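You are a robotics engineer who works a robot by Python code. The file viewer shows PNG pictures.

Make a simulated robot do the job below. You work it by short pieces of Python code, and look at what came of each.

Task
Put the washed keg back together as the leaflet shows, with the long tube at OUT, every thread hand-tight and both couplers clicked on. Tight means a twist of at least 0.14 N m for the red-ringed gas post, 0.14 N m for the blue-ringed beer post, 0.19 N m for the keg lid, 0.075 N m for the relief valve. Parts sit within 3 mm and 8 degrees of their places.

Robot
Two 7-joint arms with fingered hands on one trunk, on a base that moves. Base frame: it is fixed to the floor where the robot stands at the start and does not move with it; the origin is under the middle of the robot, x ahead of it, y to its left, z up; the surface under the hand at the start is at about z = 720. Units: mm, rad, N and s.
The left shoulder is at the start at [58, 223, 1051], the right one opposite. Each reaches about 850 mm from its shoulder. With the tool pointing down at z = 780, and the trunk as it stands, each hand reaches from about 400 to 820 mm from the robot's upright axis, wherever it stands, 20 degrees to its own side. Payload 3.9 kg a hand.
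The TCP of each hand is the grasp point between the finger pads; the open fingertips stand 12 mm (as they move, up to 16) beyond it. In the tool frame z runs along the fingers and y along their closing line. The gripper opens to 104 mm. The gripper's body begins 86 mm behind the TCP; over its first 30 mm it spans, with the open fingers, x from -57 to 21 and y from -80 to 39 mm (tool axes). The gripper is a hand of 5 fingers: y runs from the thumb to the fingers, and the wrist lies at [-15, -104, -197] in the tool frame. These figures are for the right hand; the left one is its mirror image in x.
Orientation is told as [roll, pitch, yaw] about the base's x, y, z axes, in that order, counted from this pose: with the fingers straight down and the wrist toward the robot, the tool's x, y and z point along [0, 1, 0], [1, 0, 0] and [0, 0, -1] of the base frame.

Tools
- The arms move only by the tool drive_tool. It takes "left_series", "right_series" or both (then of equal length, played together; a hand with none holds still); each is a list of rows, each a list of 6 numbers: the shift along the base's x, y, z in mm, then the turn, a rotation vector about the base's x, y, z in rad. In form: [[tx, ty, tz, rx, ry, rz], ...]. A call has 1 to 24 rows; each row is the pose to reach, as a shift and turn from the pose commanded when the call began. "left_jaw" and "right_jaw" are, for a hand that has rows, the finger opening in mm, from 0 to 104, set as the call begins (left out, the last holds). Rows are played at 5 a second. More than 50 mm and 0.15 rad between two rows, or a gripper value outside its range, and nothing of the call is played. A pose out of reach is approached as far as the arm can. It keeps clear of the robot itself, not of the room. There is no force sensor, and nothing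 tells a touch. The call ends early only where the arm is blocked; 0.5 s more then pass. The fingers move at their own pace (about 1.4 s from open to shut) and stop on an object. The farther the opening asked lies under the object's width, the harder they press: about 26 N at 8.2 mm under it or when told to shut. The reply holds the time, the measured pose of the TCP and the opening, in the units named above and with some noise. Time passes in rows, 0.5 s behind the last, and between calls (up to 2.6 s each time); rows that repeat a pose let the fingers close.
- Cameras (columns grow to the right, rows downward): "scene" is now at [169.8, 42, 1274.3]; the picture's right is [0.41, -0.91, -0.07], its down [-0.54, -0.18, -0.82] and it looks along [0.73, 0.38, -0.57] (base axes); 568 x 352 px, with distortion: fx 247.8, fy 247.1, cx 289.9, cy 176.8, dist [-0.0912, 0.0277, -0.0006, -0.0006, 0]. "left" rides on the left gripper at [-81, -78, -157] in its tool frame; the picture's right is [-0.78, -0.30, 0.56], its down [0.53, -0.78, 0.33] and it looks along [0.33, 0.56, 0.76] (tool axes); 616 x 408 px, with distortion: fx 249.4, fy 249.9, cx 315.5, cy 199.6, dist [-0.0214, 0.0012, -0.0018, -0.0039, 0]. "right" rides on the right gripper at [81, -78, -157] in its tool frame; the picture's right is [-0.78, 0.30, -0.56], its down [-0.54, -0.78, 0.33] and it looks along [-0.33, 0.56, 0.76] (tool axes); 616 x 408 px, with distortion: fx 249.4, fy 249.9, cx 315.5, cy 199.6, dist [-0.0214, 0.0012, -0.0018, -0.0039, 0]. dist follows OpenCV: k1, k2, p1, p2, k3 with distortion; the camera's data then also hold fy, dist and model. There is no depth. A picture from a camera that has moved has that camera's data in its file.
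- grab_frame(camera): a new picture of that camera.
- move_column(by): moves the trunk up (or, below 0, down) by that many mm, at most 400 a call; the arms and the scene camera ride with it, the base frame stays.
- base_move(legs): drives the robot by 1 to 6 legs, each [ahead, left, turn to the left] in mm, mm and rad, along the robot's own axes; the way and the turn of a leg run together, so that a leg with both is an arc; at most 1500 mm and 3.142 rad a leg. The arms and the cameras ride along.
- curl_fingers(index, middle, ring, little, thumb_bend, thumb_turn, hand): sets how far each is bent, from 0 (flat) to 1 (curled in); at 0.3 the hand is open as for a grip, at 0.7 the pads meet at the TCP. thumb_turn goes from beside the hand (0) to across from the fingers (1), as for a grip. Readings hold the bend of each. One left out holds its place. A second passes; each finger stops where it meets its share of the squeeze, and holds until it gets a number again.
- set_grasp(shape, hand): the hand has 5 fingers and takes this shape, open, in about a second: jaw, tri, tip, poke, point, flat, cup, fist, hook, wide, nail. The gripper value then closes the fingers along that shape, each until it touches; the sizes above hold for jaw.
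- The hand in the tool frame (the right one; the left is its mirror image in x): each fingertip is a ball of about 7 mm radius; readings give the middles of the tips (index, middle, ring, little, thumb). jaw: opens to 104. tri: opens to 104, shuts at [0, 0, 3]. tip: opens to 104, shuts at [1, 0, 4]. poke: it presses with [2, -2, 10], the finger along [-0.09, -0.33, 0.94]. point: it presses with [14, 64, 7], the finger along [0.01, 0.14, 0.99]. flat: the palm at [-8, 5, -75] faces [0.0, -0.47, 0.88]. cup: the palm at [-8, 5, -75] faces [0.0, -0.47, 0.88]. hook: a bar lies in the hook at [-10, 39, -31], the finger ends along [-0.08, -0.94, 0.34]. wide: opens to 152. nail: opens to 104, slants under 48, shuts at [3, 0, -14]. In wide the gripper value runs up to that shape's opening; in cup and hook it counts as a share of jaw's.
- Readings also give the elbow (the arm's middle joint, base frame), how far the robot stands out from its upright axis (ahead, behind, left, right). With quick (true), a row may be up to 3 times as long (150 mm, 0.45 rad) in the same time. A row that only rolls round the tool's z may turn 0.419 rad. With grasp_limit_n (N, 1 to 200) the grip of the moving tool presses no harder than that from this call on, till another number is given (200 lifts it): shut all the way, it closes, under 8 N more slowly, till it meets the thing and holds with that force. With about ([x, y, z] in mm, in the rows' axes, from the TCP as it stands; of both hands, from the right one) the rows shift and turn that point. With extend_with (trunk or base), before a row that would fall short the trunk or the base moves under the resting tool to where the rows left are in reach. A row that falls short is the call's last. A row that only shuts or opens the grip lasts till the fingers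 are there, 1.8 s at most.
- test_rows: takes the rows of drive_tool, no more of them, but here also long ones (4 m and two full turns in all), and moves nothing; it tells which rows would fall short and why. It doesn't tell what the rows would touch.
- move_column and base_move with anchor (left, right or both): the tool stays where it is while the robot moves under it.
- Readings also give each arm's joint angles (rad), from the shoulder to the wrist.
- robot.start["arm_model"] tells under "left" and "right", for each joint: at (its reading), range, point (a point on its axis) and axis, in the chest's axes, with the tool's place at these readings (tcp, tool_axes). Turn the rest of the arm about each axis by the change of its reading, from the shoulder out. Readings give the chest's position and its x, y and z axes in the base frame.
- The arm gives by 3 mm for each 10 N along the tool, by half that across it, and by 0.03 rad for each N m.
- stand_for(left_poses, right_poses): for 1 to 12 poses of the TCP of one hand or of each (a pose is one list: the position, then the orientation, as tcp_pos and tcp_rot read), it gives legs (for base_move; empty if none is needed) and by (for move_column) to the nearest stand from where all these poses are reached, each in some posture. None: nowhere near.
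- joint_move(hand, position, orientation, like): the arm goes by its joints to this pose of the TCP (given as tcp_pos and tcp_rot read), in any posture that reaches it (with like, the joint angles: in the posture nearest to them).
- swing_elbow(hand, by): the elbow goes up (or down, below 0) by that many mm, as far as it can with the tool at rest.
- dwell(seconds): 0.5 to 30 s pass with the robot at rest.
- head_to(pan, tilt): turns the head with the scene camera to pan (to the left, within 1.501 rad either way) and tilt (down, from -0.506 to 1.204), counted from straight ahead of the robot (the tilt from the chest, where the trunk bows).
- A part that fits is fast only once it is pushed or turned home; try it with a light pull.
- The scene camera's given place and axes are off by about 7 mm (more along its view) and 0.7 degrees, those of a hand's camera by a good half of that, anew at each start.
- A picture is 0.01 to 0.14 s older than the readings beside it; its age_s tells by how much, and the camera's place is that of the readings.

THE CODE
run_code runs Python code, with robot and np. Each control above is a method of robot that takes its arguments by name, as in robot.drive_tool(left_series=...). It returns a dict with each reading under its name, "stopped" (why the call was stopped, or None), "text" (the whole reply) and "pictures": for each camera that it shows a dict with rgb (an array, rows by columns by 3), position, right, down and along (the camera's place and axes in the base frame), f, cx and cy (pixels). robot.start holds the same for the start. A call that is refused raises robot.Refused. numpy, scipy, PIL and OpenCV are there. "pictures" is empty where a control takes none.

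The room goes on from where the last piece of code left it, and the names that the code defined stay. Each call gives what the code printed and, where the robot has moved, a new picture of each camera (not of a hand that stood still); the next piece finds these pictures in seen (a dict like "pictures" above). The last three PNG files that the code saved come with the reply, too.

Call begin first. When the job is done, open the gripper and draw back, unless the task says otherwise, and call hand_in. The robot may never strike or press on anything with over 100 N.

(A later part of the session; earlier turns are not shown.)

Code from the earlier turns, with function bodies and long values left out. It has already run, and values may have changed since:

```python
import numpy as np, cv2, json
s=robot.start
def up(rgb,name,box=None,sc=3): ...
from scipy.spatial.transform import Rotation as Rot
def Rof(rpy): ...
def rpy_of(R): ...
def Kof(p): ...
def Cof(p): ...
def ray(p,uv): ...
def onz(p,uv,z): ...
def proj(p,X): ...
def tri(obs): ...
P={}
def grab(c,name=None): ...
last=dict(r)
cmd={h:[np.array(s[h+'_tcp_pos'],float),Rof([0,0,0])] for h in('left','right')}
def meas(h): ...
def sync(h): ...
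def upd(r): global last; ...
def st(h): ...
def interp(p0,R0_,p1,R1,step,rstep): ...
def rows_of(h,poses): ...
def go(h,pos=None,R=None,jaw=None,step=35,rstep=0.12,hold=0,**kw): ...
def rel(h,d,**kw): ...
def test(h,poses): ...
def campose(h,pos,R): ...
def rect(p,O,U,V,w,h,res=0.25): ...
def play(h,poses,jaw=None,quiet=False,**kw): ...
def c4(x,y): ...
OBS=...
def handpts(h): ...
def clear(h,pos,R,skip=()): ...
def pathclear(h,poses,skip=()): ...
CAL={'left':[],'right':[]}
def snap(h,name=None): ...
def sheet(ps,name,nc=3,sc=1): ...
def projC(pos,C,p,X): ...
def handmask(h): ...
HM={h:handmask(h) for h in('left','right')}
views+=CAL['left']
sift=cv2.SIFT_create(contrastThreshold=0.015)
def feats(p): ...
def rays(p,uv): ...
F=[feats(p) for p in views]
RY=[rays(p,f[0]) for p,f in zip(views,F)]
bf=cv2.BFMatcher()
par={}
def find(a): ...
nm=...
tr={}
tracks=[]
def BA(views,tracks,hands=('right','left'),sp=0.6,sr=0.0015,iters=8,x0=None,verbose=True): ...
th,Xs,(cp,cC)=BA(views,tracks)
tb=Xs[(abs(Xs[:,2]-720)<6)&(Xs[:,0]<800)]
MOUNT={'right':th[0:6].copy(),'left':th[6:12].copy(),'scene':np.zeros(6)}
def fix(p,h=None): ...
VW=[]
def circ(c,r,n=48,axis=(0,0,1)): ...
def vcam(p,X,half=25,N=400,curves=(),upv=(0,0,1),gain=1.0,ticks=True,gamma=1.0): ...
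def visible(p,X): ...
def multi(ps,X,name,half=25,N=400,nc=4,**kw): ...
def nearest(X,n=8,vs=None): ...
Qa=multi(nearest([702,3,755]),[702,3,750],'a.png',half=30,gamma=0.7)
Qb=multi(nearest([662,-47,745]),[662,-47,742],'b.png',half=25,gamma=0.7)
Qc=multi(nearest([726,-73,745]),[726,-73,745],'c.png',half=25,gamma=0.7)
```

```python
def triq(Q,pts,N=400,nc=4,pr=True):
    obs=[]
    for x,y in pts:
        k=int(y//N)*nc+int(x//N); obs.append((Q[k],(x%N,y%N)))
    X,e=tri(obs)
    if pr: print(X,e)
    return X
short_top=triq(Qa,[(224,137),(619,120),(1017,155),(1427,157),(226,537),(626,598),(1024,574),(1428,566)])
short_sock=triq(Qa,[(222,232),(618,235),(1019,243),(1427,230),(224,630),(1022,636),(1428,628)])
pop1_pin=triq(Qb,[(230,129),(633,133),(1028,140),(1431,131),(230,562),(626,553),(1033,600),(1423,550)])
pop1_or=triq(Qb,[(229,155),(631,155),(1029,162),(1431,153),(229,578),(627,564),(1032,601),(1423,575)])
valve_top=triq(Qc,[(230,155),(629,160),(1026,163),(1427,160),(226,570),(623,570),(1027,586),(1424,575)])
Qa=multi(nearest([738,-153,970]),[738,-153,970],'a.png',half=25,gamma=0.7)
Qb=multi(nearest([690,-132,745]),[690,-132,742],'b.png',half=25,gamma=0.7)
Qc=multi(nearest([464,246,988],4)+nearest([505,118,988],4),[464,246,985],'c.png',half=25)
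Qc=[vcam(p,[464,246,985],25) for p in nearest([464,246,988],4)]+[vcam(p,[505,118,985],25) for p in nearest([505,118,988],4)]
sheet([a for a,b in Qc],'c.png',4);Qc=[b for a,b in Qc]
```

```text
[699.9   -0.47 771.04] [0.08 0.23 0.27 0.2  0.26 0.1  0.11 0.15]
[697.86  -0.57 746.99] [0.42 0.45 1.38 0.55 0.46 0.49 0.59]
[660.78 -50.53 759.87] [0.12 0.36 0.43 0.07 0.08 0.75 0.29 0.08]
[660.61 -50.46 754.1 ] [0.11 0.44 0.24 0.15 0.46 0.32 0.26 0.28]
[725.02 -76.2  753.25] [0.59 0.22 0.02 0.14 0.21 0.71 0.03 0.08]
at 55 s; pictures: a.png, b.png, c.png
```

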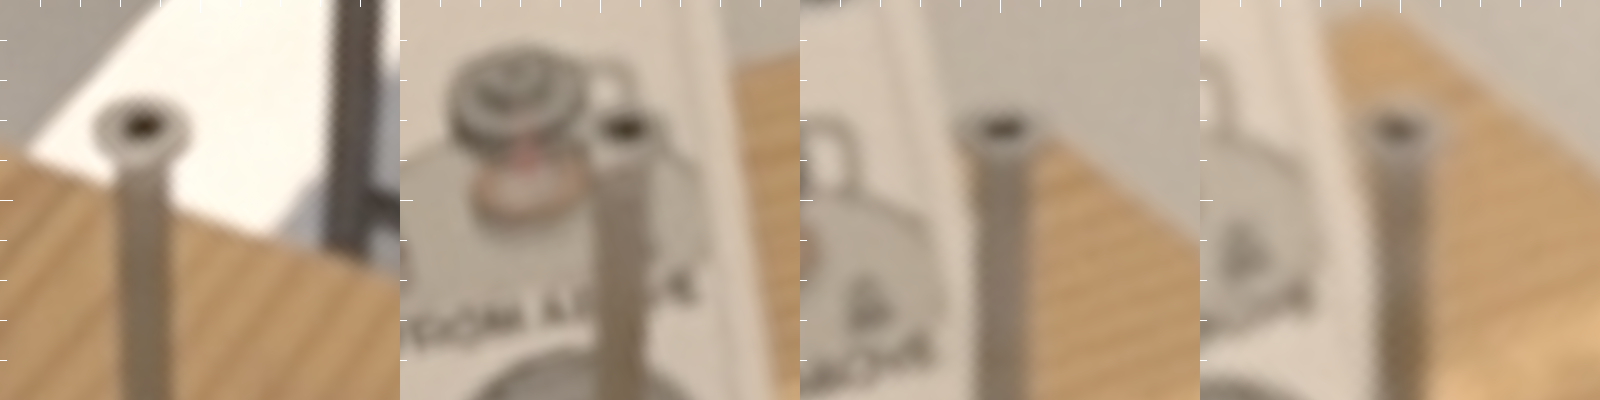

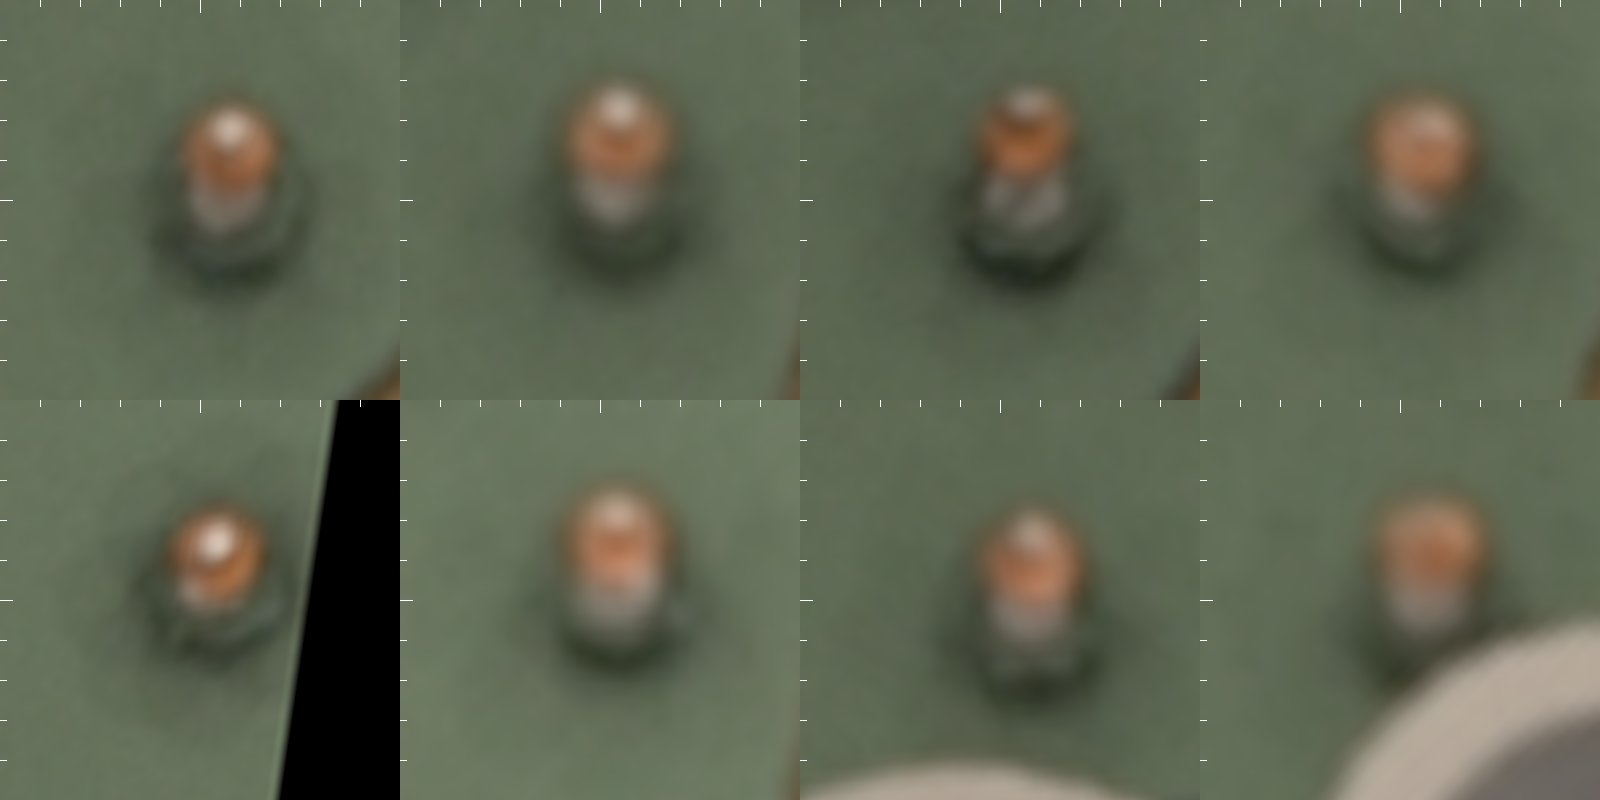

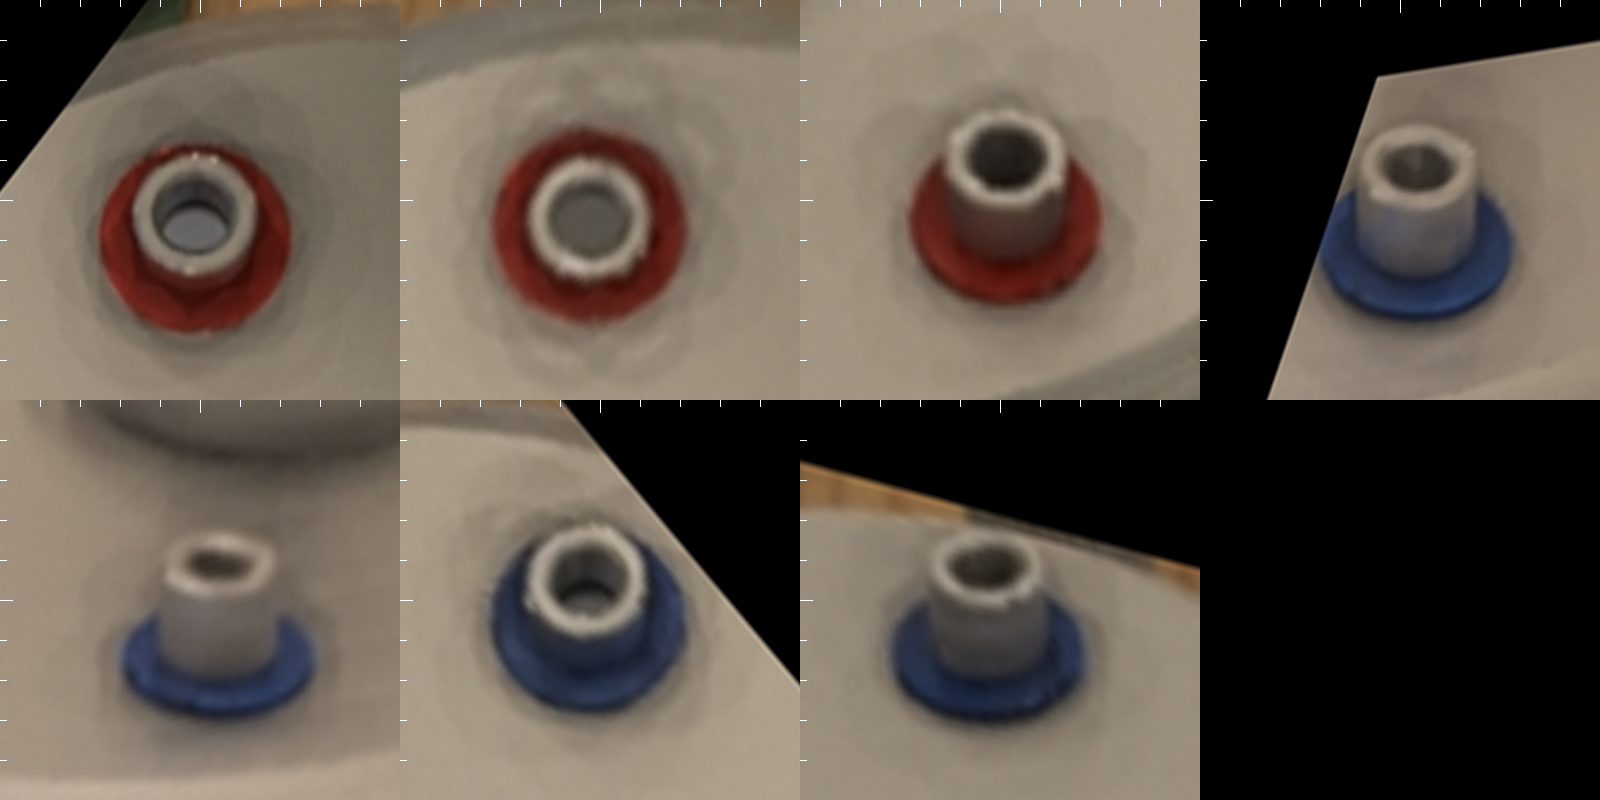

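```python
long_top=triq(Qa,[(143,127),(626,128),(1003,129),(1400,130)])
pop2_pin=triq(Qb,[(231,128),(620,106),(1027,101),(1433,122),(217,543),(618,514),(1032,530)])
pop2_or=triq(Qb,[(231,150),(619,135),(1025,131),(1423,145),(218,555),(616,541),(1032,563),(1430,548)])
IN=triq(Qc,[(195,215),(590,218),(1006,158)])
INb=triq(Qc,[(195,238),(590,226),(1005,220)])
OUT=triq(Qc,[(1418,166),(220,564),(587,580),(986,567)])
OUTb=triq(Qc,[(1417,245),(218,657),(589,618),(988,650)])
print(np.linalg.norm(IN-OUT))
for shp in('tri','tip','nail','jaw'):
    upd(robot.set_grasp(shape=shp,hand='right'))
    for g in (40,20,10,0):
        go('right',jaw=g,hold=3,quiet=True); print(shp,g,last['right_finger_gap'],last['right_fingertips'],last['right_bend'])
        if g==10: snap('right','shape_'+shp)
sheet([P['shape_'+k]['rgb'][120:340,200:480] for k in('tri','tip','nail','jaw')],'a.png',2,3)
```

```text
[ 752.75 -156.95  971.  ] [0.11 0.35 0.38 0.45]
[ 689.43 -135.84  760.49] [0.21 0.32 0.27 1.08 0.24 0.4  0.19]
[ 689.73 -135.84  753.13] [0.43 0.16 0.28 0.15 0.29 0.46 0.48 0.16]
[464.51 242.98 989.98] [0.15 0.12 0.18]
[464.41 243.17 975.51] [0.11 0.09 0.06]
[507.12 117.7  989.95] [0.29 0.37 0.39 0.32]
[506.94 117.64 976.18] [0.3  0.38 0.39 0.39]
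132.3274061937507
tri 40 40.3 [[8.6, 26.9, 4.7], [-8.4, 27.3, 4.3], [-25.0, -7.5, -55.0], [-35.2, -8.1, -61.9], [0.4, -28.2, 2.9]] [0.54, 0.55, 0.95, 0.96, 0.54, 1.0]
tri 20 19.4 [[9.8, 17.0, 4.0], [-9.3, 17.2, 4.1], [-25.0, -7.5, -55.0], [-36.3, -7.6, -62.5], [0.2, -18.3, 3.1]] [0.62, 0.62, 0.95, 0.96, 0.63, 1.0]
tri 10 8.6 [[9.1, 11.5, 3.3], [-8.8, 11.8, 2.8], [-25.0, -7.5, -55.0], [-36.1, -8.2, -62.4], [-0.1, -12.6, 3.1]] [0.66, 0.67, 0.95, 0.96, 0.67, 1.0]
tri 0 0.3 [[9.4, 2.4, 4.7], [-10.2, 1.7, 2.2], [-24.7, -7.2, -62.2], [-36.3, -7.1, -68.4], [0.1, 1.7, 0.9]] [0.7, 0.72, 1.0, 1.0, 0.71, 1.0]
tip 40 39.6 [[-0.8, 27.5, 3.4], [-9.5, -4.0, -47.3], [-25.3, -7.3, -54.6], [-35.9, -7.9, -62.1], [-0.2, -28.8, 3.6]] [0.54, 0.93, 0.95, 0.96, 0.54, 1.0]
tip 20 17.7 [[0.3, 16.5, 5.0], [-8.6, -3.2, -46.7], [-25.4, -7.0, -55.9], [-35.9, -7.9, -62.1], [-0.5, -17.8, 3.4]] [0.61, 0.93, 0.95, 0.96, 0.63, 1.0]
tip 10 11.8 [[0.9, 11.6, 3.8], [-8.5, -3.5, -47.2], [-25.4, -7.0, -55.9], [-35.9, -7.9, -62.1], [0.6, -13.3, 2.2]] [0.66, 0.93, 0.95, 0.96, 0.66, 1.0]
tip 0 0.2 [[1.7, 1.8, 2.5], [-9.4, -3.2, -55.0], [-24.7, -6.7, -63.5], [-35.8, -7.1, -68.1], [-5.0, -2.7, 1.1]] [0.71, 0.98, 1.0, 1.0, 0.73, 1.0]
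nail 40 41.1 [[0.7, 26.9, -13.6], [-9.3, -4.2, -47.1], [-24.9, -7.2, -54.4], [-36.3, -7.9, -62.4], [0.7, -28.0, -15.5]] [0.64, 0.93, 0.95, 0.96, 0.43, 1.0]
nail 20 19.6 [[3.6, 17.5, -13.5], [-9.1, -3.8, -47.8], [-24.9, -7.2, -54.4], [-36.3, -7.9, -62.4], [1.3, -18.2, -14.3]] [0.72, 0.93, 0.95, 0.96, 0.5, 1.0]
nail 10 9.9 [[4.4, 11.3, -14.1], [-8.9, -3.4, -47.2], [-24.3, -6.7, -55.3], [-36.3, -7.9, -62.4], [2.8, -13.0, -15.0]] [0.74, 0.93, 0.95, 0.96, 0.5, 1.0]
nail 0 0.0 [[5.4, 3.5, -13.4], [-9.8, -4.6, -54.3], [-24.6, -7.1, -62.2], [-35.5, -8.3, -67.2], [3.5, -6.9, -15.5]] [0.77, 0.98, 0.99, 1.0, 0.51, 1.0]
jaw 40 40.9 [[6.1, 27.1, 3.8], [-10.1, 26.9, 4.7], [-27.6, 27.9, 0.0], [-42.9, 29.7, -12.2], [-0.1, -27.8, 3.1]] [0.55, 0.55, 0.54, 0.54, 0.55, 1.0]
jaw 20 19.5 [[5.1, 17.7, 3.6], [-10.7, 16.5, 5.2], [-27.2, 18.3, 0.0], [-43.6, 20.2, -12.7], [0.1, -17.7, 3.1]] [0.63, 0.62, 0.62, 0.62, 0.63, 1.0]
jaw 10 10.2 [[6.1, 11.6, 3.8], [-10.7, 12.1, 4.2], [-27.0, 12.7, 0.0], [-43.0, 14.7, -11.8], [0.3, -13.2, 3.0]] [0.66, 0.66, 0.66, 0.66, 0.66, 1.0]
jaw 0 0.0 [[6.8, 4.3, 3.3], [-11.8, 2.3, 2.7], [-26.6, 2.9, 0.8], [-42.9, 5.3, -11.7], [-0.8, 0.3, 0.4]] [0.7, 0.71, 0.71, 0.71, 0.73, 1.0]
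at 87 s; pictures: scene, right, a.png
```

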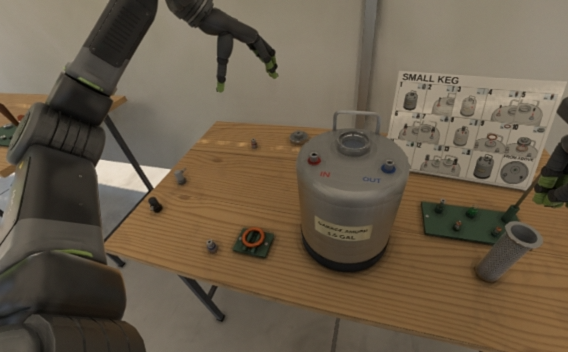

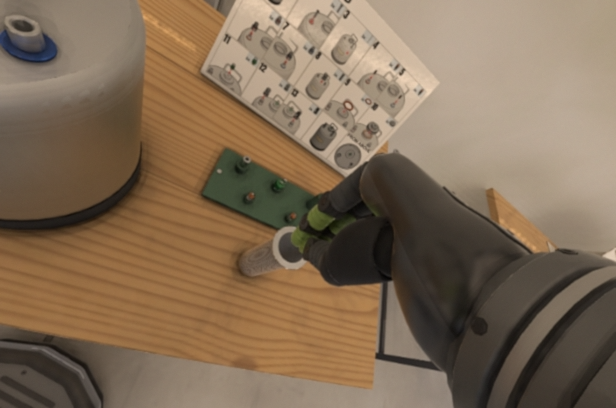

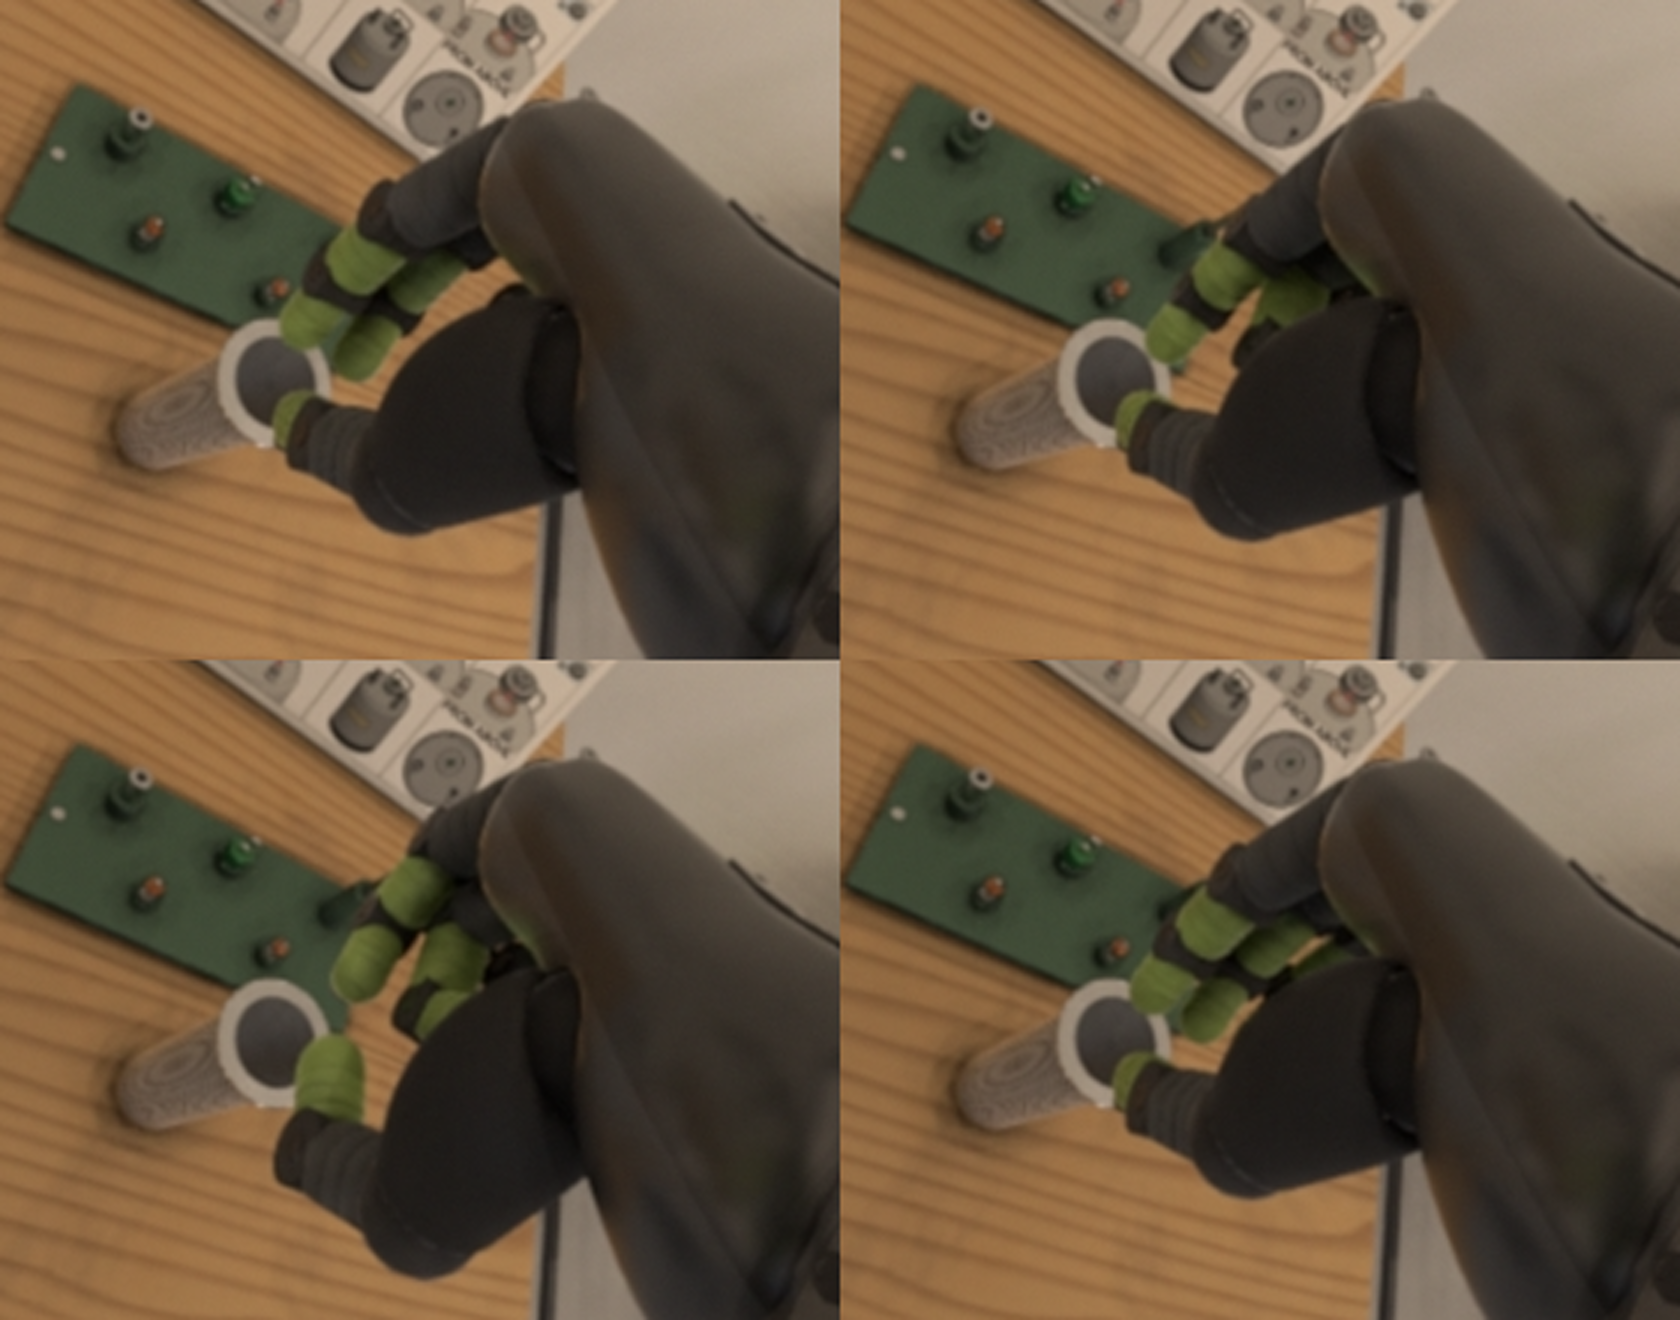

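```python
AM=s['arm_model']
def fk(h,q,chest=None):
    m=AM[h];Rr=np.eye(3);t=np.zeros(3);pts=[];axs=[]
    for a,pt,q0,qi in zip(m['axis'],m['point'],m['at'],q):
        a=np.array(a)/np.linalg.norm(a);pt=np.array(pt,float)
        pts.append(Rr@pt+t);axs.append(Rr@a)
        Rj=Rot.from_rotvec(a*(qi-q0)).as_matrix()
        t=t+Rr@(pt-Rj@pt);Rr=Rr@Rj
    cp_,cA=chest or (np.array(last['chest position']),np.array(last['chest axes']).T)
    return cp_+cA@(Rr@np.array(m['tcp'])+t),cA@Rr@np.array(m['tool_axes']).T,cp_+np.array(pts)@cA.T,np.array(axs)@cA.T
def ik(h,pos,R,q0=None,chest=None,iters=60,center=0.05):
    R=Rof(R) if np.size(R)==3 else R
    rg=np.array(AM[h]['range']);q=np.array(last[h+'_joint angles'] if q0 is None else q0,float);mid=rg.mean(1);hw=(rg[:,1]-rg[:,0])/2
    for it in range(iters):
        p,Rr,pts,axs=fk(h,q,chest)
        e=np.r_[(np.array(pos)-p)/300,Rot.from_matrix(R@Rr.T).as_rotvec()]
        J=np.vstack([np.cross(axs,p-pts).T/300,axs.T]);Jp=J.T@np.linalg.inv(J@J.T+1e-3*np.eye(6))
        dq=Jp@e
        if it<iters-8: dq+=(np.eye(7)-Jp@J)@(-center*8*((q-mid)/hw)**5)
        n=np.abs(dq).max();dq*=min(1,0.25/max(n,1e-9));q=np.clip(q+dq,rg[:,0],rg[:,1])
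    p,Rr,pts,axs=fk(h,q,chest)
    return q,np.linalg.norm(p-pos)+300*Rot.from_matrix(R@Rr.T).magnitude(),np.min(np.minimum(q-rg[:,0],rg[:,1]-q)),pts[3]
for h in('left','right'): print(fk(h,last[h+'_joint angles'])[0],meas(h)[0],fk(h,last[h+'_joint angles'])[2][3],last[h+'_elbow'])
def obspose(h,T,d,az,el,uv,roll):
    c0=campose(h,[0,0,0],np.eye(3));o,dt=ray(c0,uv)
    w=-np.array([np.cos(el)*np.cos(az),np.cos(el)*np.sin(az),np.sin(el)])
    yt=np.array([0,.75,-.66]);yt-=dt*(dt@yt);yt/=np.linalg.norm(yt)
    zw=np.array([0,0,1.]);zw-=w*(w@zw);zw/=np.linalg.norm(zw)
    R=Rot.from_rotvec(w*roll).as_matrix()@np.c_[w,zw,np.cross(w,zw)]@np.c_[dt,yt,np.cross(dt,yt)].T
    return np.array(T)-w*d-R@o,R
def hh(pl,Rl,pr,Rr):
    a=handpts('left');b=handpts('right');A=pl+a[:,:3]@Rl.T;B=pr+b[:,:3]@Rr.T
    return (np.linalg.norm(A[:,None]-B[None],axis=2)-a[:,3][:,None]-b[:,3][None]).min()
OBS['keg']=(503,187,110,1000)
T=IN+[0,0,15]
out=[]
for d in(170,210):
 for az in(1.2,1.6,2.0):
  for el in(0.2,):
   for uv in((480,120),(520,200),(420,80)):
    for roll in(-0.6,-0.3,0,0.3,0.6):
        pos,R=obspose('left',T,d,az,el,uv,roll);c=clear('left',pos,R)
        if c[0]<20: continue
        k=min(hh(pos,R,IN+[0,0,z],Rof([0,0,0.3])) for z in(5,60))
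        if k<15: continue
        q,e,mg,eb=ik('left',pos,R,iters=40)
        if e<3: print(d,az,el,uv,roll,pos,rpy_of(R),c,round(k),q,round(mg,2),eb)
for y in(-0.6,-0.3,0,0.3,0.6,0.9):
    print(y,ik('right',IN+[0,0,10],[0,0,y])[:3],ik('right',OUT+[0,0,10],[0,0,y])[:3])
```

```text
[ 515.49  429.44 1084.31] [ 517.2  431.4 1082.8] [ 189.88  519.36 1099.81] [193.5, 520.5, 1099.9]
[ 519.94 -102.02  998.37] [ 522.5 -101.2  997.5] [ 307.07 -414.36 1144.57] [306.2, -416.7, 1146.5]
170 1.6 0.2 (480, 120) 0.3 [ 591.27  268.58 1028.57] [ 0.45 -0.86 -1.64] (23.5, 'handle1') 19 [ 1.11  0.64 -0.07  1.2   2.02 -1.51 -1.26] 0.49 [281.13 418.36 914.71]
170 2.0 0.2 (480, 120) 0.3 [ 571.3   315.92 1028.57] [ 0.45 -0.86 -1.24] (38.0, 'handle1') 24 [ 0.77  0.84  0.09  1.62  1.92 -1.1  -1.04] 0.89 [196.62 467.67 884.91]
170 2.0 0.2 (520, 200) -0.3 [567.42 318.97 994.91] [-0.61 -0.92 -0.29] (23.2, 'keg') 57 [ 0.59  0.72  0.22  1.64  1.87 -1.   -0.51] 0.87 [175.88 442.58 840.24]
170 2.0 0.2 (520, 200) 0 [ 569.51  311.69 1031.83] [-0.16 -1.1  -0.74] (28.3, 'keg') 45 [ 0.71  0.64  0.26  1.6   1.9  -1.11 -0.79] 0.9 [207.95 423.17 841.51]
170 2.0 0.2 (520, 200) 0.3 [ 561.35  300.17 1066.78] [ 0.51 -1.12 -1.4 ] (29.0, 'keg') 23 [ 0.8   0.59  0.28  1.59  1.94 -1.21 -1.03] 0.79 [231.66 411.08 848.86]
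210 1.6 0.2 (480, 120) 0.3 [ 590.13  307.76 1036.52] [ 0.45 -0.86 -1.64] (45.7, 'handle1') 34 [ 1.17  0.69 -0.07  1.08  2.06 -1.6  -1.31] 0.41 [281.07 430.95 934.33]
210 1.6 0.2 (480, 120) 0.6 [ 579.1   300.12 1072.61] [ 0.87 -0.78 -2.01] (55.4, 'handle1') 16 [ 1.18  0.67 -0.01  1.13  2.1  -1.63 -1.51] 0.38 [286.1  425.76 934.98]
210 1.6 0.2 (520, 200) -0.3 [ 587.75  312.08 1002.85] [-0.61 -0.92 -0.69] (24.8, 'handle1') 66 [ 1.01  0.62  0.09  1.09  2.   -1.51 -0.75] 0.49 [268.7  415.94 893.34]
210 1.6 0.2 (520, 200) 0 [ 586.84  304.57 1039.78] [-0.16 -1.1  -1.14] (37.3, 'keg') 53 [ 1.1   0.58  0.12  1.05  2.04 -1.58 -0.99] 0.42 [287.38 404.85 906.82]
210 1.6 0.2 (520, 200) 0.3 [ 574.83  297.13 1074.73] [ 0.51 -1.12 -1.8 ] (38.2, 'keg') 36 [ 1.16  0.56  0.14  1.04  2.11 -1.66 -1.2 ] 0.35 [299.38 398.22 918.64]
210 2.0 0.2 (480, 120) -0.6 [515.66 356.93 931.7 ] [-0.63 -0.51 -0.32] (39.0, 'keg') 67 [ 0.45  1.33 -0.17  1.63  2.39 -0.83 -0.55] 0.47 [ 98.71 540.   978.72]
210 2.0 0.2 (480, 120) -0.3 [538.16 360.31 962.77] [-0.36 -0.7  -0.53] (40.9, 'keg') 66 [ 0.55  1.04  0.07  1.59  2.05 -1.05 -0.61] 0.81 [136.97 506.39 908.15]
210 2.0 0.2 (480, 120) 0 [551.67 358.46 998.78] [ 0.01 -0.83 -0.85] (45.8, 'handle1') 58 [ 0.66  0.94  0.13  1.57  1.99 -1.13 -0.84] 0.88 [165.29 488.87 894.13]
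210 2.0 0.2 (480, 120) 0.3 [ 554.98  351.57 1036.52] [ 0.45 -0.86 -1.24] (60.9, 'handle1') 40 [ 0.74  0.88  0.17  1.58  1.98 -1.18 -1.07] 0.83 [185.75 477.4  890.72]
210 2.0 0.2 (480, 120) 0.6 [ 547.81  340.23 1072.61] [ 0.87 -0.78 -1.61] (84.6, 'keg') 23 [ 0.79  0.84  0.21  1.61  2.   -1.22 -1.29] 0.79 [199.45 469.59 890.16]
210 2.0 0.2 (520, 200) -0.6 [538.97 357.   967.25] [-0.84 -0.68 -0.06] (50.5, 'keg') 83 [ 0.37  0.97  0.21  1.67  2.07 -0.86 -0.32] 0.8 [113.66 495.19 878.64]
210 2.0 0.2 (520, 200) -0.3 [ 551.11  354.62 1002.85] [-0.61 -0.92 -0.29] (56.2, 'keg') 76 [ 0.56  0.78  0.29  1.6   1.95 -1.06 -0.55] 0.91 [163.19 457.89 850.06]
210 2.0 0.2 (520, 200) 0 [ 553.2   347.34 1039.78] [-0.16 -1.1  -0.74] (59.0, 'keg') 55 [ 0.7   0.7   0.33  1.56  1.96 -1.18 -0.8 ] 0.83 [198.36 438.41 849.99]
210 2.0 0.2 (520, 200) 0.3 [ 545.04  335.82 1074.73] [ 0.51 -1.12 -1.4 ] (59.3, 'keg') 36 [ 0.79  0.65  0.35  1.55  2.   -1.28 -1.03] 0.73 [222.72 427.68 857.52]
210 2.0 0.2 (420, 80) 0.3 [ 551.3   355.01 1002.93] [ 0.42 -0.62 -1.24] (30.4, 'keg') 36 [ 0.8   1.12 -0.13  1.58  2.08 -1.1  -1.14] 0.78 [158.18 517.17 948.56]
210 2.0 0.2 (420, 80) 0.6 [ 553.38  347.71 1039.96] [ 0.77 -0.56 -1.49] (47.1, 'handle1') 16 [ 0.81  1.1  -0.06  1.64  2.07 -1.08 -1.36] 0.79 [162.06 514.82 945.86]
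-0.6 (array([ 2.24, -0.4 , -1.7 ,  0.73, -1.59,  1.81, -1.28]), np.float64(200.041971729379), np.float64(0.0)) (array([ 2.3 , -0.25, -1.82,  1.18, -1.52,  1.69, -1.22]), np.float64(4.934058745904062e-13), np.float64(0.15626706795406467))
-0.3 (array([ 2.25, -0.4 , -1.67,  0.91, -1.63,  1.65, -1.45]), np.float64(110.20044156792264), np.float64(0.0)) (array([ 2.28, -0.13, -1.76,  1.35, -1.62,  1.56, -1.41]), np.float64(2.7513965321952233e-13), np.float64(0.26900572414978186))
0 (array([ 2.24, -0.4 , -1.65,  1.07, -1.67,  1.49, -1.64]), np.float64(15.3969631077908), np.float64(0.0)) (array([ 2.24, -0.03, -1.7 ,  1.46, -1.7 ,  1.43, -1.64]), np.float64(3.7259470882179224e-13), np.float64(0.375764812066836))
0.3 (array([ 2.21, -0.31, -1.62,  1.2 , -1.7 ,  1.34, -1.87]), np.float64(2.9668036275215313e-13), np.float64(0.08734311844476467)) (array([ 2.17,  0.07, -1.64,  1.52, -1.73,  1.31, -1.92]), np.float64(2.960906013122017e-13), np.float64(0.4689294298456581))
0.6 (array([ 2.15, -0.23, -1.58,  1.25, -1.67,  1.2 , -2.16]), np.float64(2.6613368211855166e-13), np.float64(0.1692435625670086)) (array([ 2.11,  0.14, -1.58,  1.53, -1.69,  1.19, -2.25]), np.float64(3.489579464712981e-13), np.float64(0.5391856781414155))
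0.9 (array([ 2.09, -0.18, -1.53,  1.24, -1.59,  1.11, -2.53]), np.float64(2.1996846246112397e-13), np.float64(0.220530902528653)) (array([ 2.02,  0.17, -1.49,  1.49, -1.59,  1.14, -2.65]), np.float64(2.5281714862282e-13), np.float64(0.3505214309148377))
at 87 s; pictures: none, as the robot has not moved
```

```python
CH0=(np.array([20.,0,1057]),np.array(s['chest axes']).T)
def chest_at(x,y,a,dz=0):
    Rz=Rot.from_euler('z',a).as_matrix(); return np.array([x,y,dz])+Rz@CH0[0],Rz@CH0[1]
posL,RL=obspose('left',T,200,1.8,0.2,(520,200),0)
print(posL,rpy_of(RL),clear('left',posL,RL))
tests=[('right',[700,0,765],[0,0,0.3]),('right',[690,-136,750],[0,0,0.3]),('right',[753,-157,1030],[0,0,0.0]),('right',IN+[0,0,10],[0,0,0.3]),('right',IN+[0,0,10],[0,0,0.]),('right',OUT+[0,0,10],[0,0,0.3]),('left',posL,RL)]
for b in[(0,0,0),(0,120,0),(30,120,0),(0,120,0.2),(30,150,0.1),(50,100,0.3),(0,180,0)]:
    print(b,[(round(e),round(float(m),2)) for q,e,m,eb in[ik(h,p,R,chest=chest_at(*b),iters=40) for h,p,R in tests]])
```

```text
[ 574.39  318.1  1037.79] [-0.16 -1.1  -0.94] (40.5, 'keg')
(0, 0, 0) [(0, 0.52), (0, 0.45), (0, 0.24), (0, 0.08), (18, 0.0), (0, 0.47), (0, 0.62)]
(0, 120, 0) [(0, 0.42), (0, 0.1), (0, 0.01), (0, 0.47), (0, 0.37), (0, 0.68), (0, 0.88)]
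(30, 120, 0) [(0, 0.57), (0, 0.24), (0, 0.2), (0, 0.47), (0, 0.37), (0, 0.6), (0, 0.76)]
(0, 120, 0.2) [(0, 0.59), (0, 0.24), (0, 0.21), (0, 0.59), (0, 0.48), (0, 0.53), (0, 0.72)]
(30, 150, 0.1) [(0, 0.58), (0, 0.19), (0, 0.19), (0, 0.6), (0, 0.49), (0, 0.47), (0, 0.79)]
(50, 100, 0.3) [(0, 0.67), (0, 0.49), (0, 0.43), (0, 0.52), (0, 0.43), (0, 0.34), (0, 0.7)]
(0, 180, 0) [(0, 0.29), (42, 0.0), (76, 0.0), (0, 0.65), (0, 0.54), (0, 0.62), (0, 0.79)]
at 87 s; pictures: none, as the robot has not moved
```

```python
upd(robot.set_grasp(shape='tri',hand='right'))
go('right',[480,-230,1100],[0,0,0.1],jaw=30)
r=upd(robot.base_move(legs=[[40,110,0],[0,0,0.15]])); print(r['text']); sync('left');sync('right')
def snap(h,name=None,n=1):
    ps=[robot.grab_frame(camera=h)['pictures'][h] for i in range(n)]
    p=dict(ps[-1]); p['hand']=h
    if n>1:
        p['rgb']=np.round(np.mean([x['rgb'] for x in ps],0)).astype(np.uint8)
        for k in('position','right','down','along'): p[k]=np.mean([x[k] for x in ps],0)
        p['sd']=np.std([x['position'] for x in ps],0)
    p=fix(p)
    if name: P[name]=p
    return p
for i in range(5):
    p=robot.grab_frame(camera='right')['pictures']['right'];print(p['position'],p['along']*1000,p['age_s'])
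r=upd(robot.dwell(seconds=0.5));st('right')
```

```text
t=90.2 right pos [ 480.5 -233.1 1095.1] rpy [0.001, -0.006, 0.096] gap 30.4 err [ 0.5 -3.1 -4.9] [0.002, -0.006, -0.004] q [2.25, 0.98, -1.4, 1.9, -1.59, 1.6, -2.31] 
time_s: 92.5
left_tcp_pos: [489.7, 610.8, 1082.2]
left_tcp_rot: [0.001, 0.002, -0.354]
left_finger_gap: 103.4
left_shape: jaw
left_bend: [0.3, 0.3, 0.3, 0.3, 0.3, 0.97]
left_fingertips: [[-5.9, 58.1, 2.9], [10.6, 59.5, 4.2], [28.0, 59.8, -0.5], [43.1, 57.2, -19.2], [-0.2, -59.0, 2.1]]
left_joint angles: [2.021, 1.183, -1.199, 1.361, 1.73, -1.593, -0.246]
left_elbow: [155.4, 648.5, 1099.8]
right_tcp_pos: [548.8, -51.1, 1097.9]
right_tcp_rot: [0.0, -0.006, 0.245]
right_finger_gap: 31.1
right_shape: tri
right_bend: [0.58, 0.59, 0.95, 0.96, 0.58, 1.0]
right_fingertips: [[8.4, 21.6, 3.8], [-8.5, 21.2, 4.3], [-24.5, -6.9, -54.5], [-35.6, -8.1, -62.1], [0.0, -22.8, 2.5]]
right_joint angles: [2.248, 0.979, -1.4, 1.895, -1.588, 1.6, -2.306]
right_elbow: [336.7, -337.1, 1155.7]
trunk travel left (down, up): [-177.0, 214.0]
robot x, y, heading: [39.7, 108.5, 0.152]
stands out: [598.0, 423.0, 586.0, 553.0]
chest position: [58.7, 113.0, 1059.1]
chest axes: [[0.9758, 0.1442, -0.1643], [-0.1464, 0.9892, -0.001], [0.1624, 0.0251, 0.9864]]
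head pan, tilt: [0.602, 0.6]
[ 454.1    9.4 1253.7] [ 623.5 -188.5 -758.8] 0.094
[ 454.1    9.4 1253.7] [ 623.5 -188.5 -758.8] 0.094
[ 454.1    9.4 1253.7] [ 623.5 -188.5 -758.8] 0.094
[ 454.1    9.4 1253.7] [ 623.5 -188.5 -758.8] 0.094
[ 454.1    9.4 1253.7] [ 623.5 -188.5 -758.8] 0.094
t=93.0 right pos [ 548.8  -51.4 1097.9] rpy [0.0, -0.006, 0.245] gap 31.1 err [ 0.  -0.3  0. ] [0.0, 0.0, 0.0] q [2.25, 0.98, -1.4, 1.9, -1.59, 1.6, -2.31]
at 93 s; pictures: scene, right, left
```

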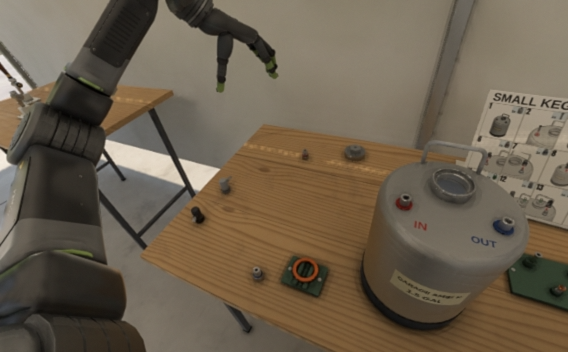

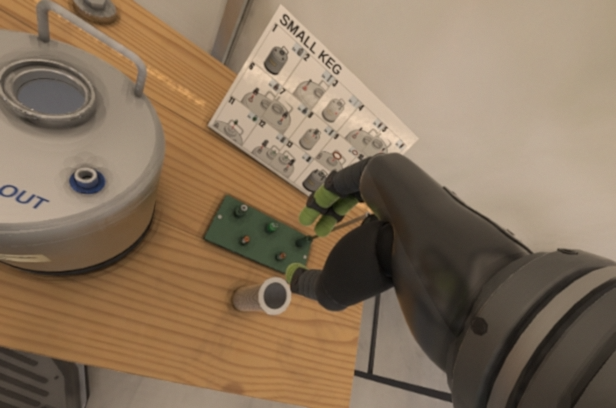

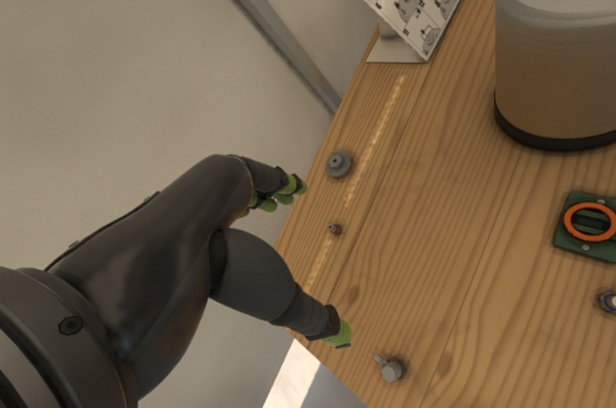

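```python
def snap(h,name=None):
    p=dict(robot.grab_frame(camera=h)['pictures'][h]); p['hand']=h
    p=fix(p)
    if h!='scene': p['tcp'],p['R']=meas(h); p['tips']=np.array(last[h+'_fingertips'])
    if name: P[name]=p
    return p
def dw(t=0.5): upd(robot.dwell(seconds=t))
path=[([560,420,1090],[0,-0.5,-0.6]),(posL,RL)]
print(pathclear('left',path)); test('left',path)
for p_,R_ in path: go('left',p_,R_)
robot.head_to(pan=0.1,tilt=0.6)
go('right',[480,150,1090],[0,0,0.3],jaw=14)
go('right',IN+[0,0,40],[0,0,0.3],hold=2); dw()
pl=snap('left');pr=snap('right')
def tipc(p,h='right'):
    t,R=meas(h); return [circ(t+R@np.array(x),7,24,axis=t+R@np.array(x)-p['position']) for x in np.array(last[h+'_fingertips'])[[0,1,4]]]
a,_=vcam(pl,IN+[0,0,40],70,800,curves=[circ(IN,7.5,24)]+tipc(pl)); b,_=vcam(pr,IN+[0,0,20],70,800,curves=[circ(IN,7.5,24)]+tipc(pr))
sheet([a,b],'a.png',2)
```

```text
[(137.1, 'handle1'), (40.5, 'keg')]
every row is in reach
left fingertips at the last pose, as now bent (base frame): [[585.0, 291.0, 1089.0], [600.0, 298.0, 1088.0], [614.0, 309.0, 1090.0], [619.0, 332.0, 1095.0], [558.0, 338.0, 985.0]]
t=94.9 left pos [ 560.5  418.3 1089.1] rpy [0.002, -0.501, -0.6] gap 103.4 err [ 0.5 -1.7 -0.9] [0.001, -0.002, 0.001] q [1.78, 1.14, -1.11, 1.76, 1.79, -0.92, -0.1] 
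t=96.7 left pos [ 575.2  318.3 1037.6] rpy [-0.161, -1.098, -0.931] gap 103.4 err [ 0.81  0.2  -0.19] [-0.001, 0.002, 0.0] q [1.04, 0.85, -0.6, 1.66, 2.5, -0.71, -1.08] 
t=99.9 right pos [ 479.3  150.7 1088.1] rpy [-0.002, 0.001, 0.3] gap 16.0 err [-0.7  0.7 -1.9] [-0.002, 0.0, 0.0] q [2.29, 0.45, -1.4, 1.89, -1.59, 1.63, -1.83] 
t=101.4 right pos [ 465.   243.8 1027.7] rpy [0.0, 0.001, 0.3] gap 16.0 err [ 0.49  0.82 -2.28] [-0.0, 0.001, -0.0] q [2.22, 0.18, -1.5, 1.81, -1.72, 1.55, -1.64]
at 102 s; pictures: scene, right, left, a.png
```

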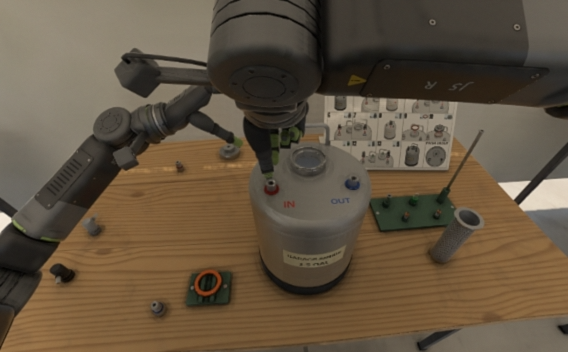

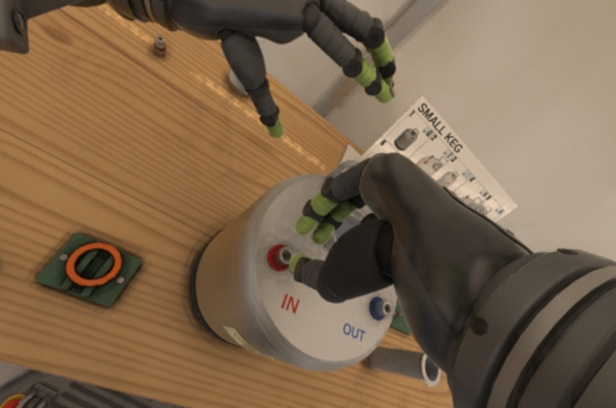

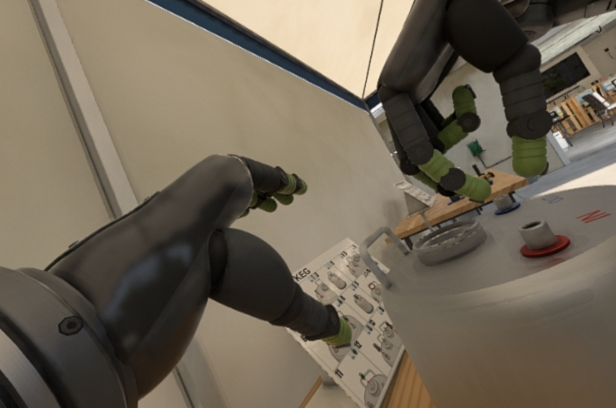

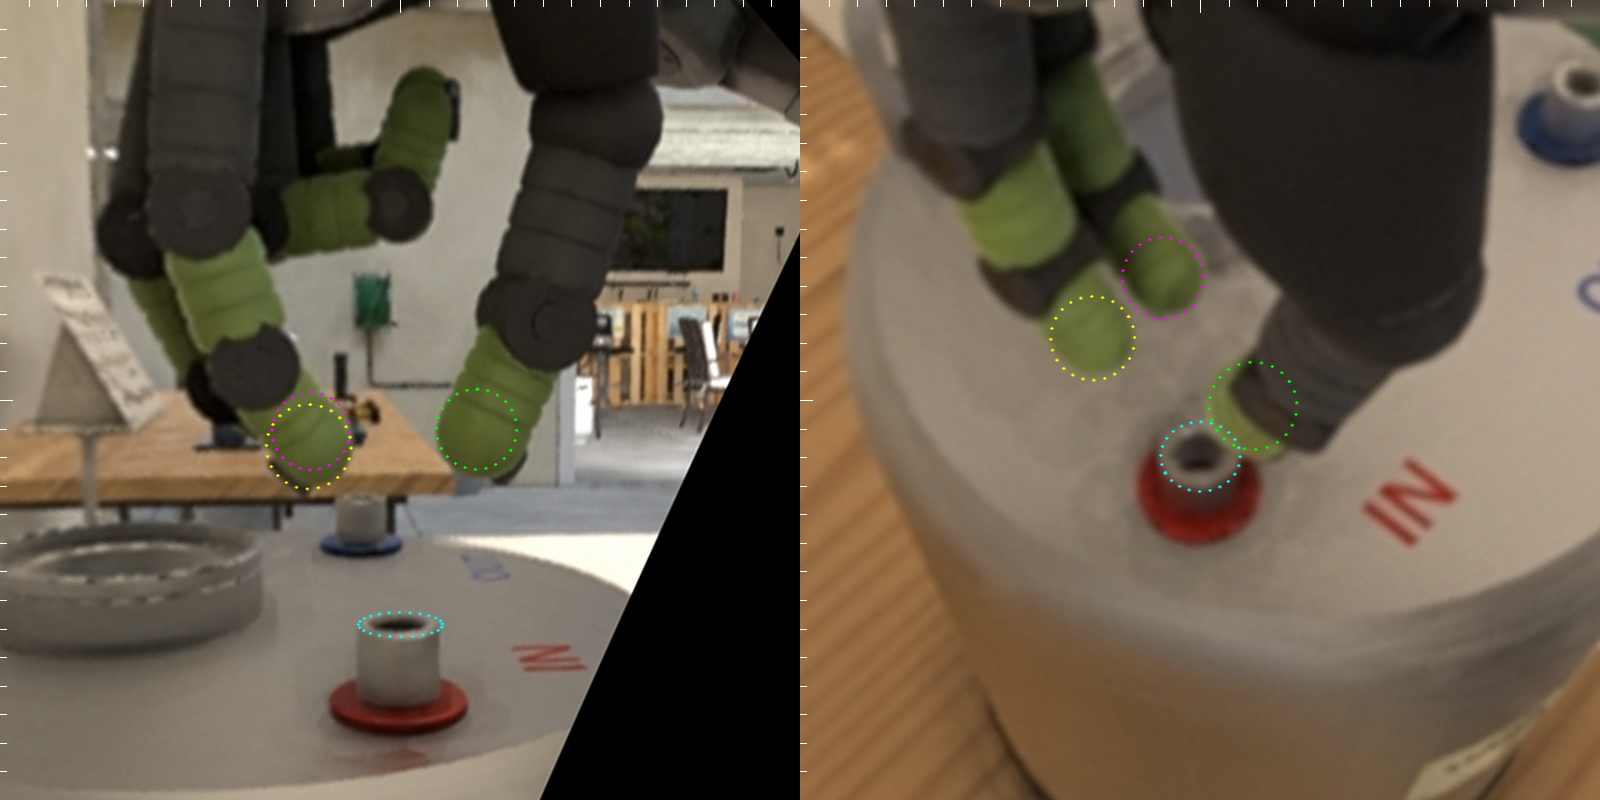

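```python
def settle(h,pos,R=None,tol=0.4,n=4,rot=True,gain=0.9,quiet=False,axes=(1,1,1)):
    """closed-loop trim of the commanded pose so the measured pose meets the target"""
    pos=np.array(pos,float); R=None if R is None else (Rof(R) if np.size(R)==3 else R)
    for i in range(n):
        p,Rm=meas(h); e=(pos-p)*np.array(axes)
        er=np.zeros(3) if R is None else Rot.from_matrix(R@Rm.T).as_rotvec()
        if np.linalg.norm(e)<tol and np.linalg.norm(er)<0.004: break
        if np.linalg.norm(e)>8: print('settle: large error',e); break
        if not play(h,[(cmd[h][0]+gain*e,Rot.from_rotvec(gain*er).as_matrix()@cmd[h][1])]*2,quiet=True): break
    if not quiet: print('settled',h,meas(h)[0],'res',meas(h)[0]-pos,np.round(last[h+'_tcp_rot'],3).tolist(),i)
def goto(h,pos,R=None,**kw):
    """move so that the measured pose lands at pos, keeping the present command offset"""
    p,Rm=meas(h); off=cmd[h][0]-p; R=Rm if R is None else (Rof(R) if np.size(R)==3 else R)
    return go(h,np.array(pos,float)+off,R@Rm.T@cmd[h][1],**kw)
def armclear(h,skip=()):
    p,R,pts,_=fk(h,last[h+'_joint angles']); W=np.linspace(pts[3],pts[5],12); out=[]
    for k,(x,y,r_,zt) in OBS.items():
        if k in skip: continue
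        dr=np.hypot(W[:,0]-x,W[:,1]-y)-r_; dz=W[:,2]-zt
        out.append((round(float((np.where((dr>0)&(dz>0),np.hypot(dr,dz),np.maximum(dr,dz))-58).min())),k))
    return min(out)
OBS.update(long=(750,-157,10,974),short=(700,0,8,772),filter=(574,-131,27,872))
path=[([470,220,1080],[0,0,0.3]),([640,-10,1070],[0,0,0.45]),([697,-2,900],[0,0,0.45]),([697,-2,800],[0,0,0.45])]
print(pathclear('right',path)); test('right',path)
for p_,R_ in path: go('right',p_,R_,jaw=30); print(armclear('right'))
settle('right',[697,-2,800],[0,0,0.45])
pr=snap('right')
a,_=vcam(pr,short_top,50,800,curves=[circ(short_top,7.5,24)]+tipc(pr)); sheet([a],'a.png',1)
```

```text
[(24.3, 'keg'), (46.9, 'handle3'), (50.8, 'keg'), (29.2, 'keg')]
every row is in reach
right fingertips at the last pose, as now bent (base frame): [[707.0, 12.0, 795.0], [715.0, -3.0, 795.0], [703.0, -27.0, 854.0], [707.0, -38.0, 859.0], [685.0, -8.0, 796.0]]
t=102.7 right pos [ 471.9  223.8 1077.9] rpy [0.0, 0.001, 0.3] gap 31.3 err [ 1.9  3.8 -2.1] [-0.0, 0.001, -0.0] q [2.28, 0.24, -1.44, 1.76, -1.64, 1.6, -1.76] 
(207, 'keg')
t=105.7 right pos [ 640.9   -7.3 1068.2] rpy [0.0, 0.003, 0.444] gap 31.4 err [ 0.9  2.7 -1.8] [-0.001, 0.003, -0.006] q [2.11, 0.8, -1.43, 1.57, -1.62, 1.41, -2.63] 
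(248, 'keg')
t=107.3 right pos [697.6  -0.4 899. ] rpy [0.0, 0.003, 0.444] gap 31.4 err [ 0.6  1.6 -1. ] [-0.001, 0.003, -0.006] q [1.81, 0.78, -1.54, 1.53, -1.82, 1.08, -2.63] 
(129, 'keg')
t=108.4 right pos [695.6   0.2 799.5] rpy [0.0, 0.001, 0.444] gap 31.4 err [-1.4  2.2 -0.5] [-0.0, 0.001, -0.006] q [1.63, 0.78, -1.6, 1.53, -1.98, 0.9, -2.55] 
(73, 'filter')
settled right [697.1  -2.5 800. ] res [ 0.1 -0.5  0. ] [0.005, 0.002, 0.455] 3
at 111 s; pictures: scene, right, a.png
```

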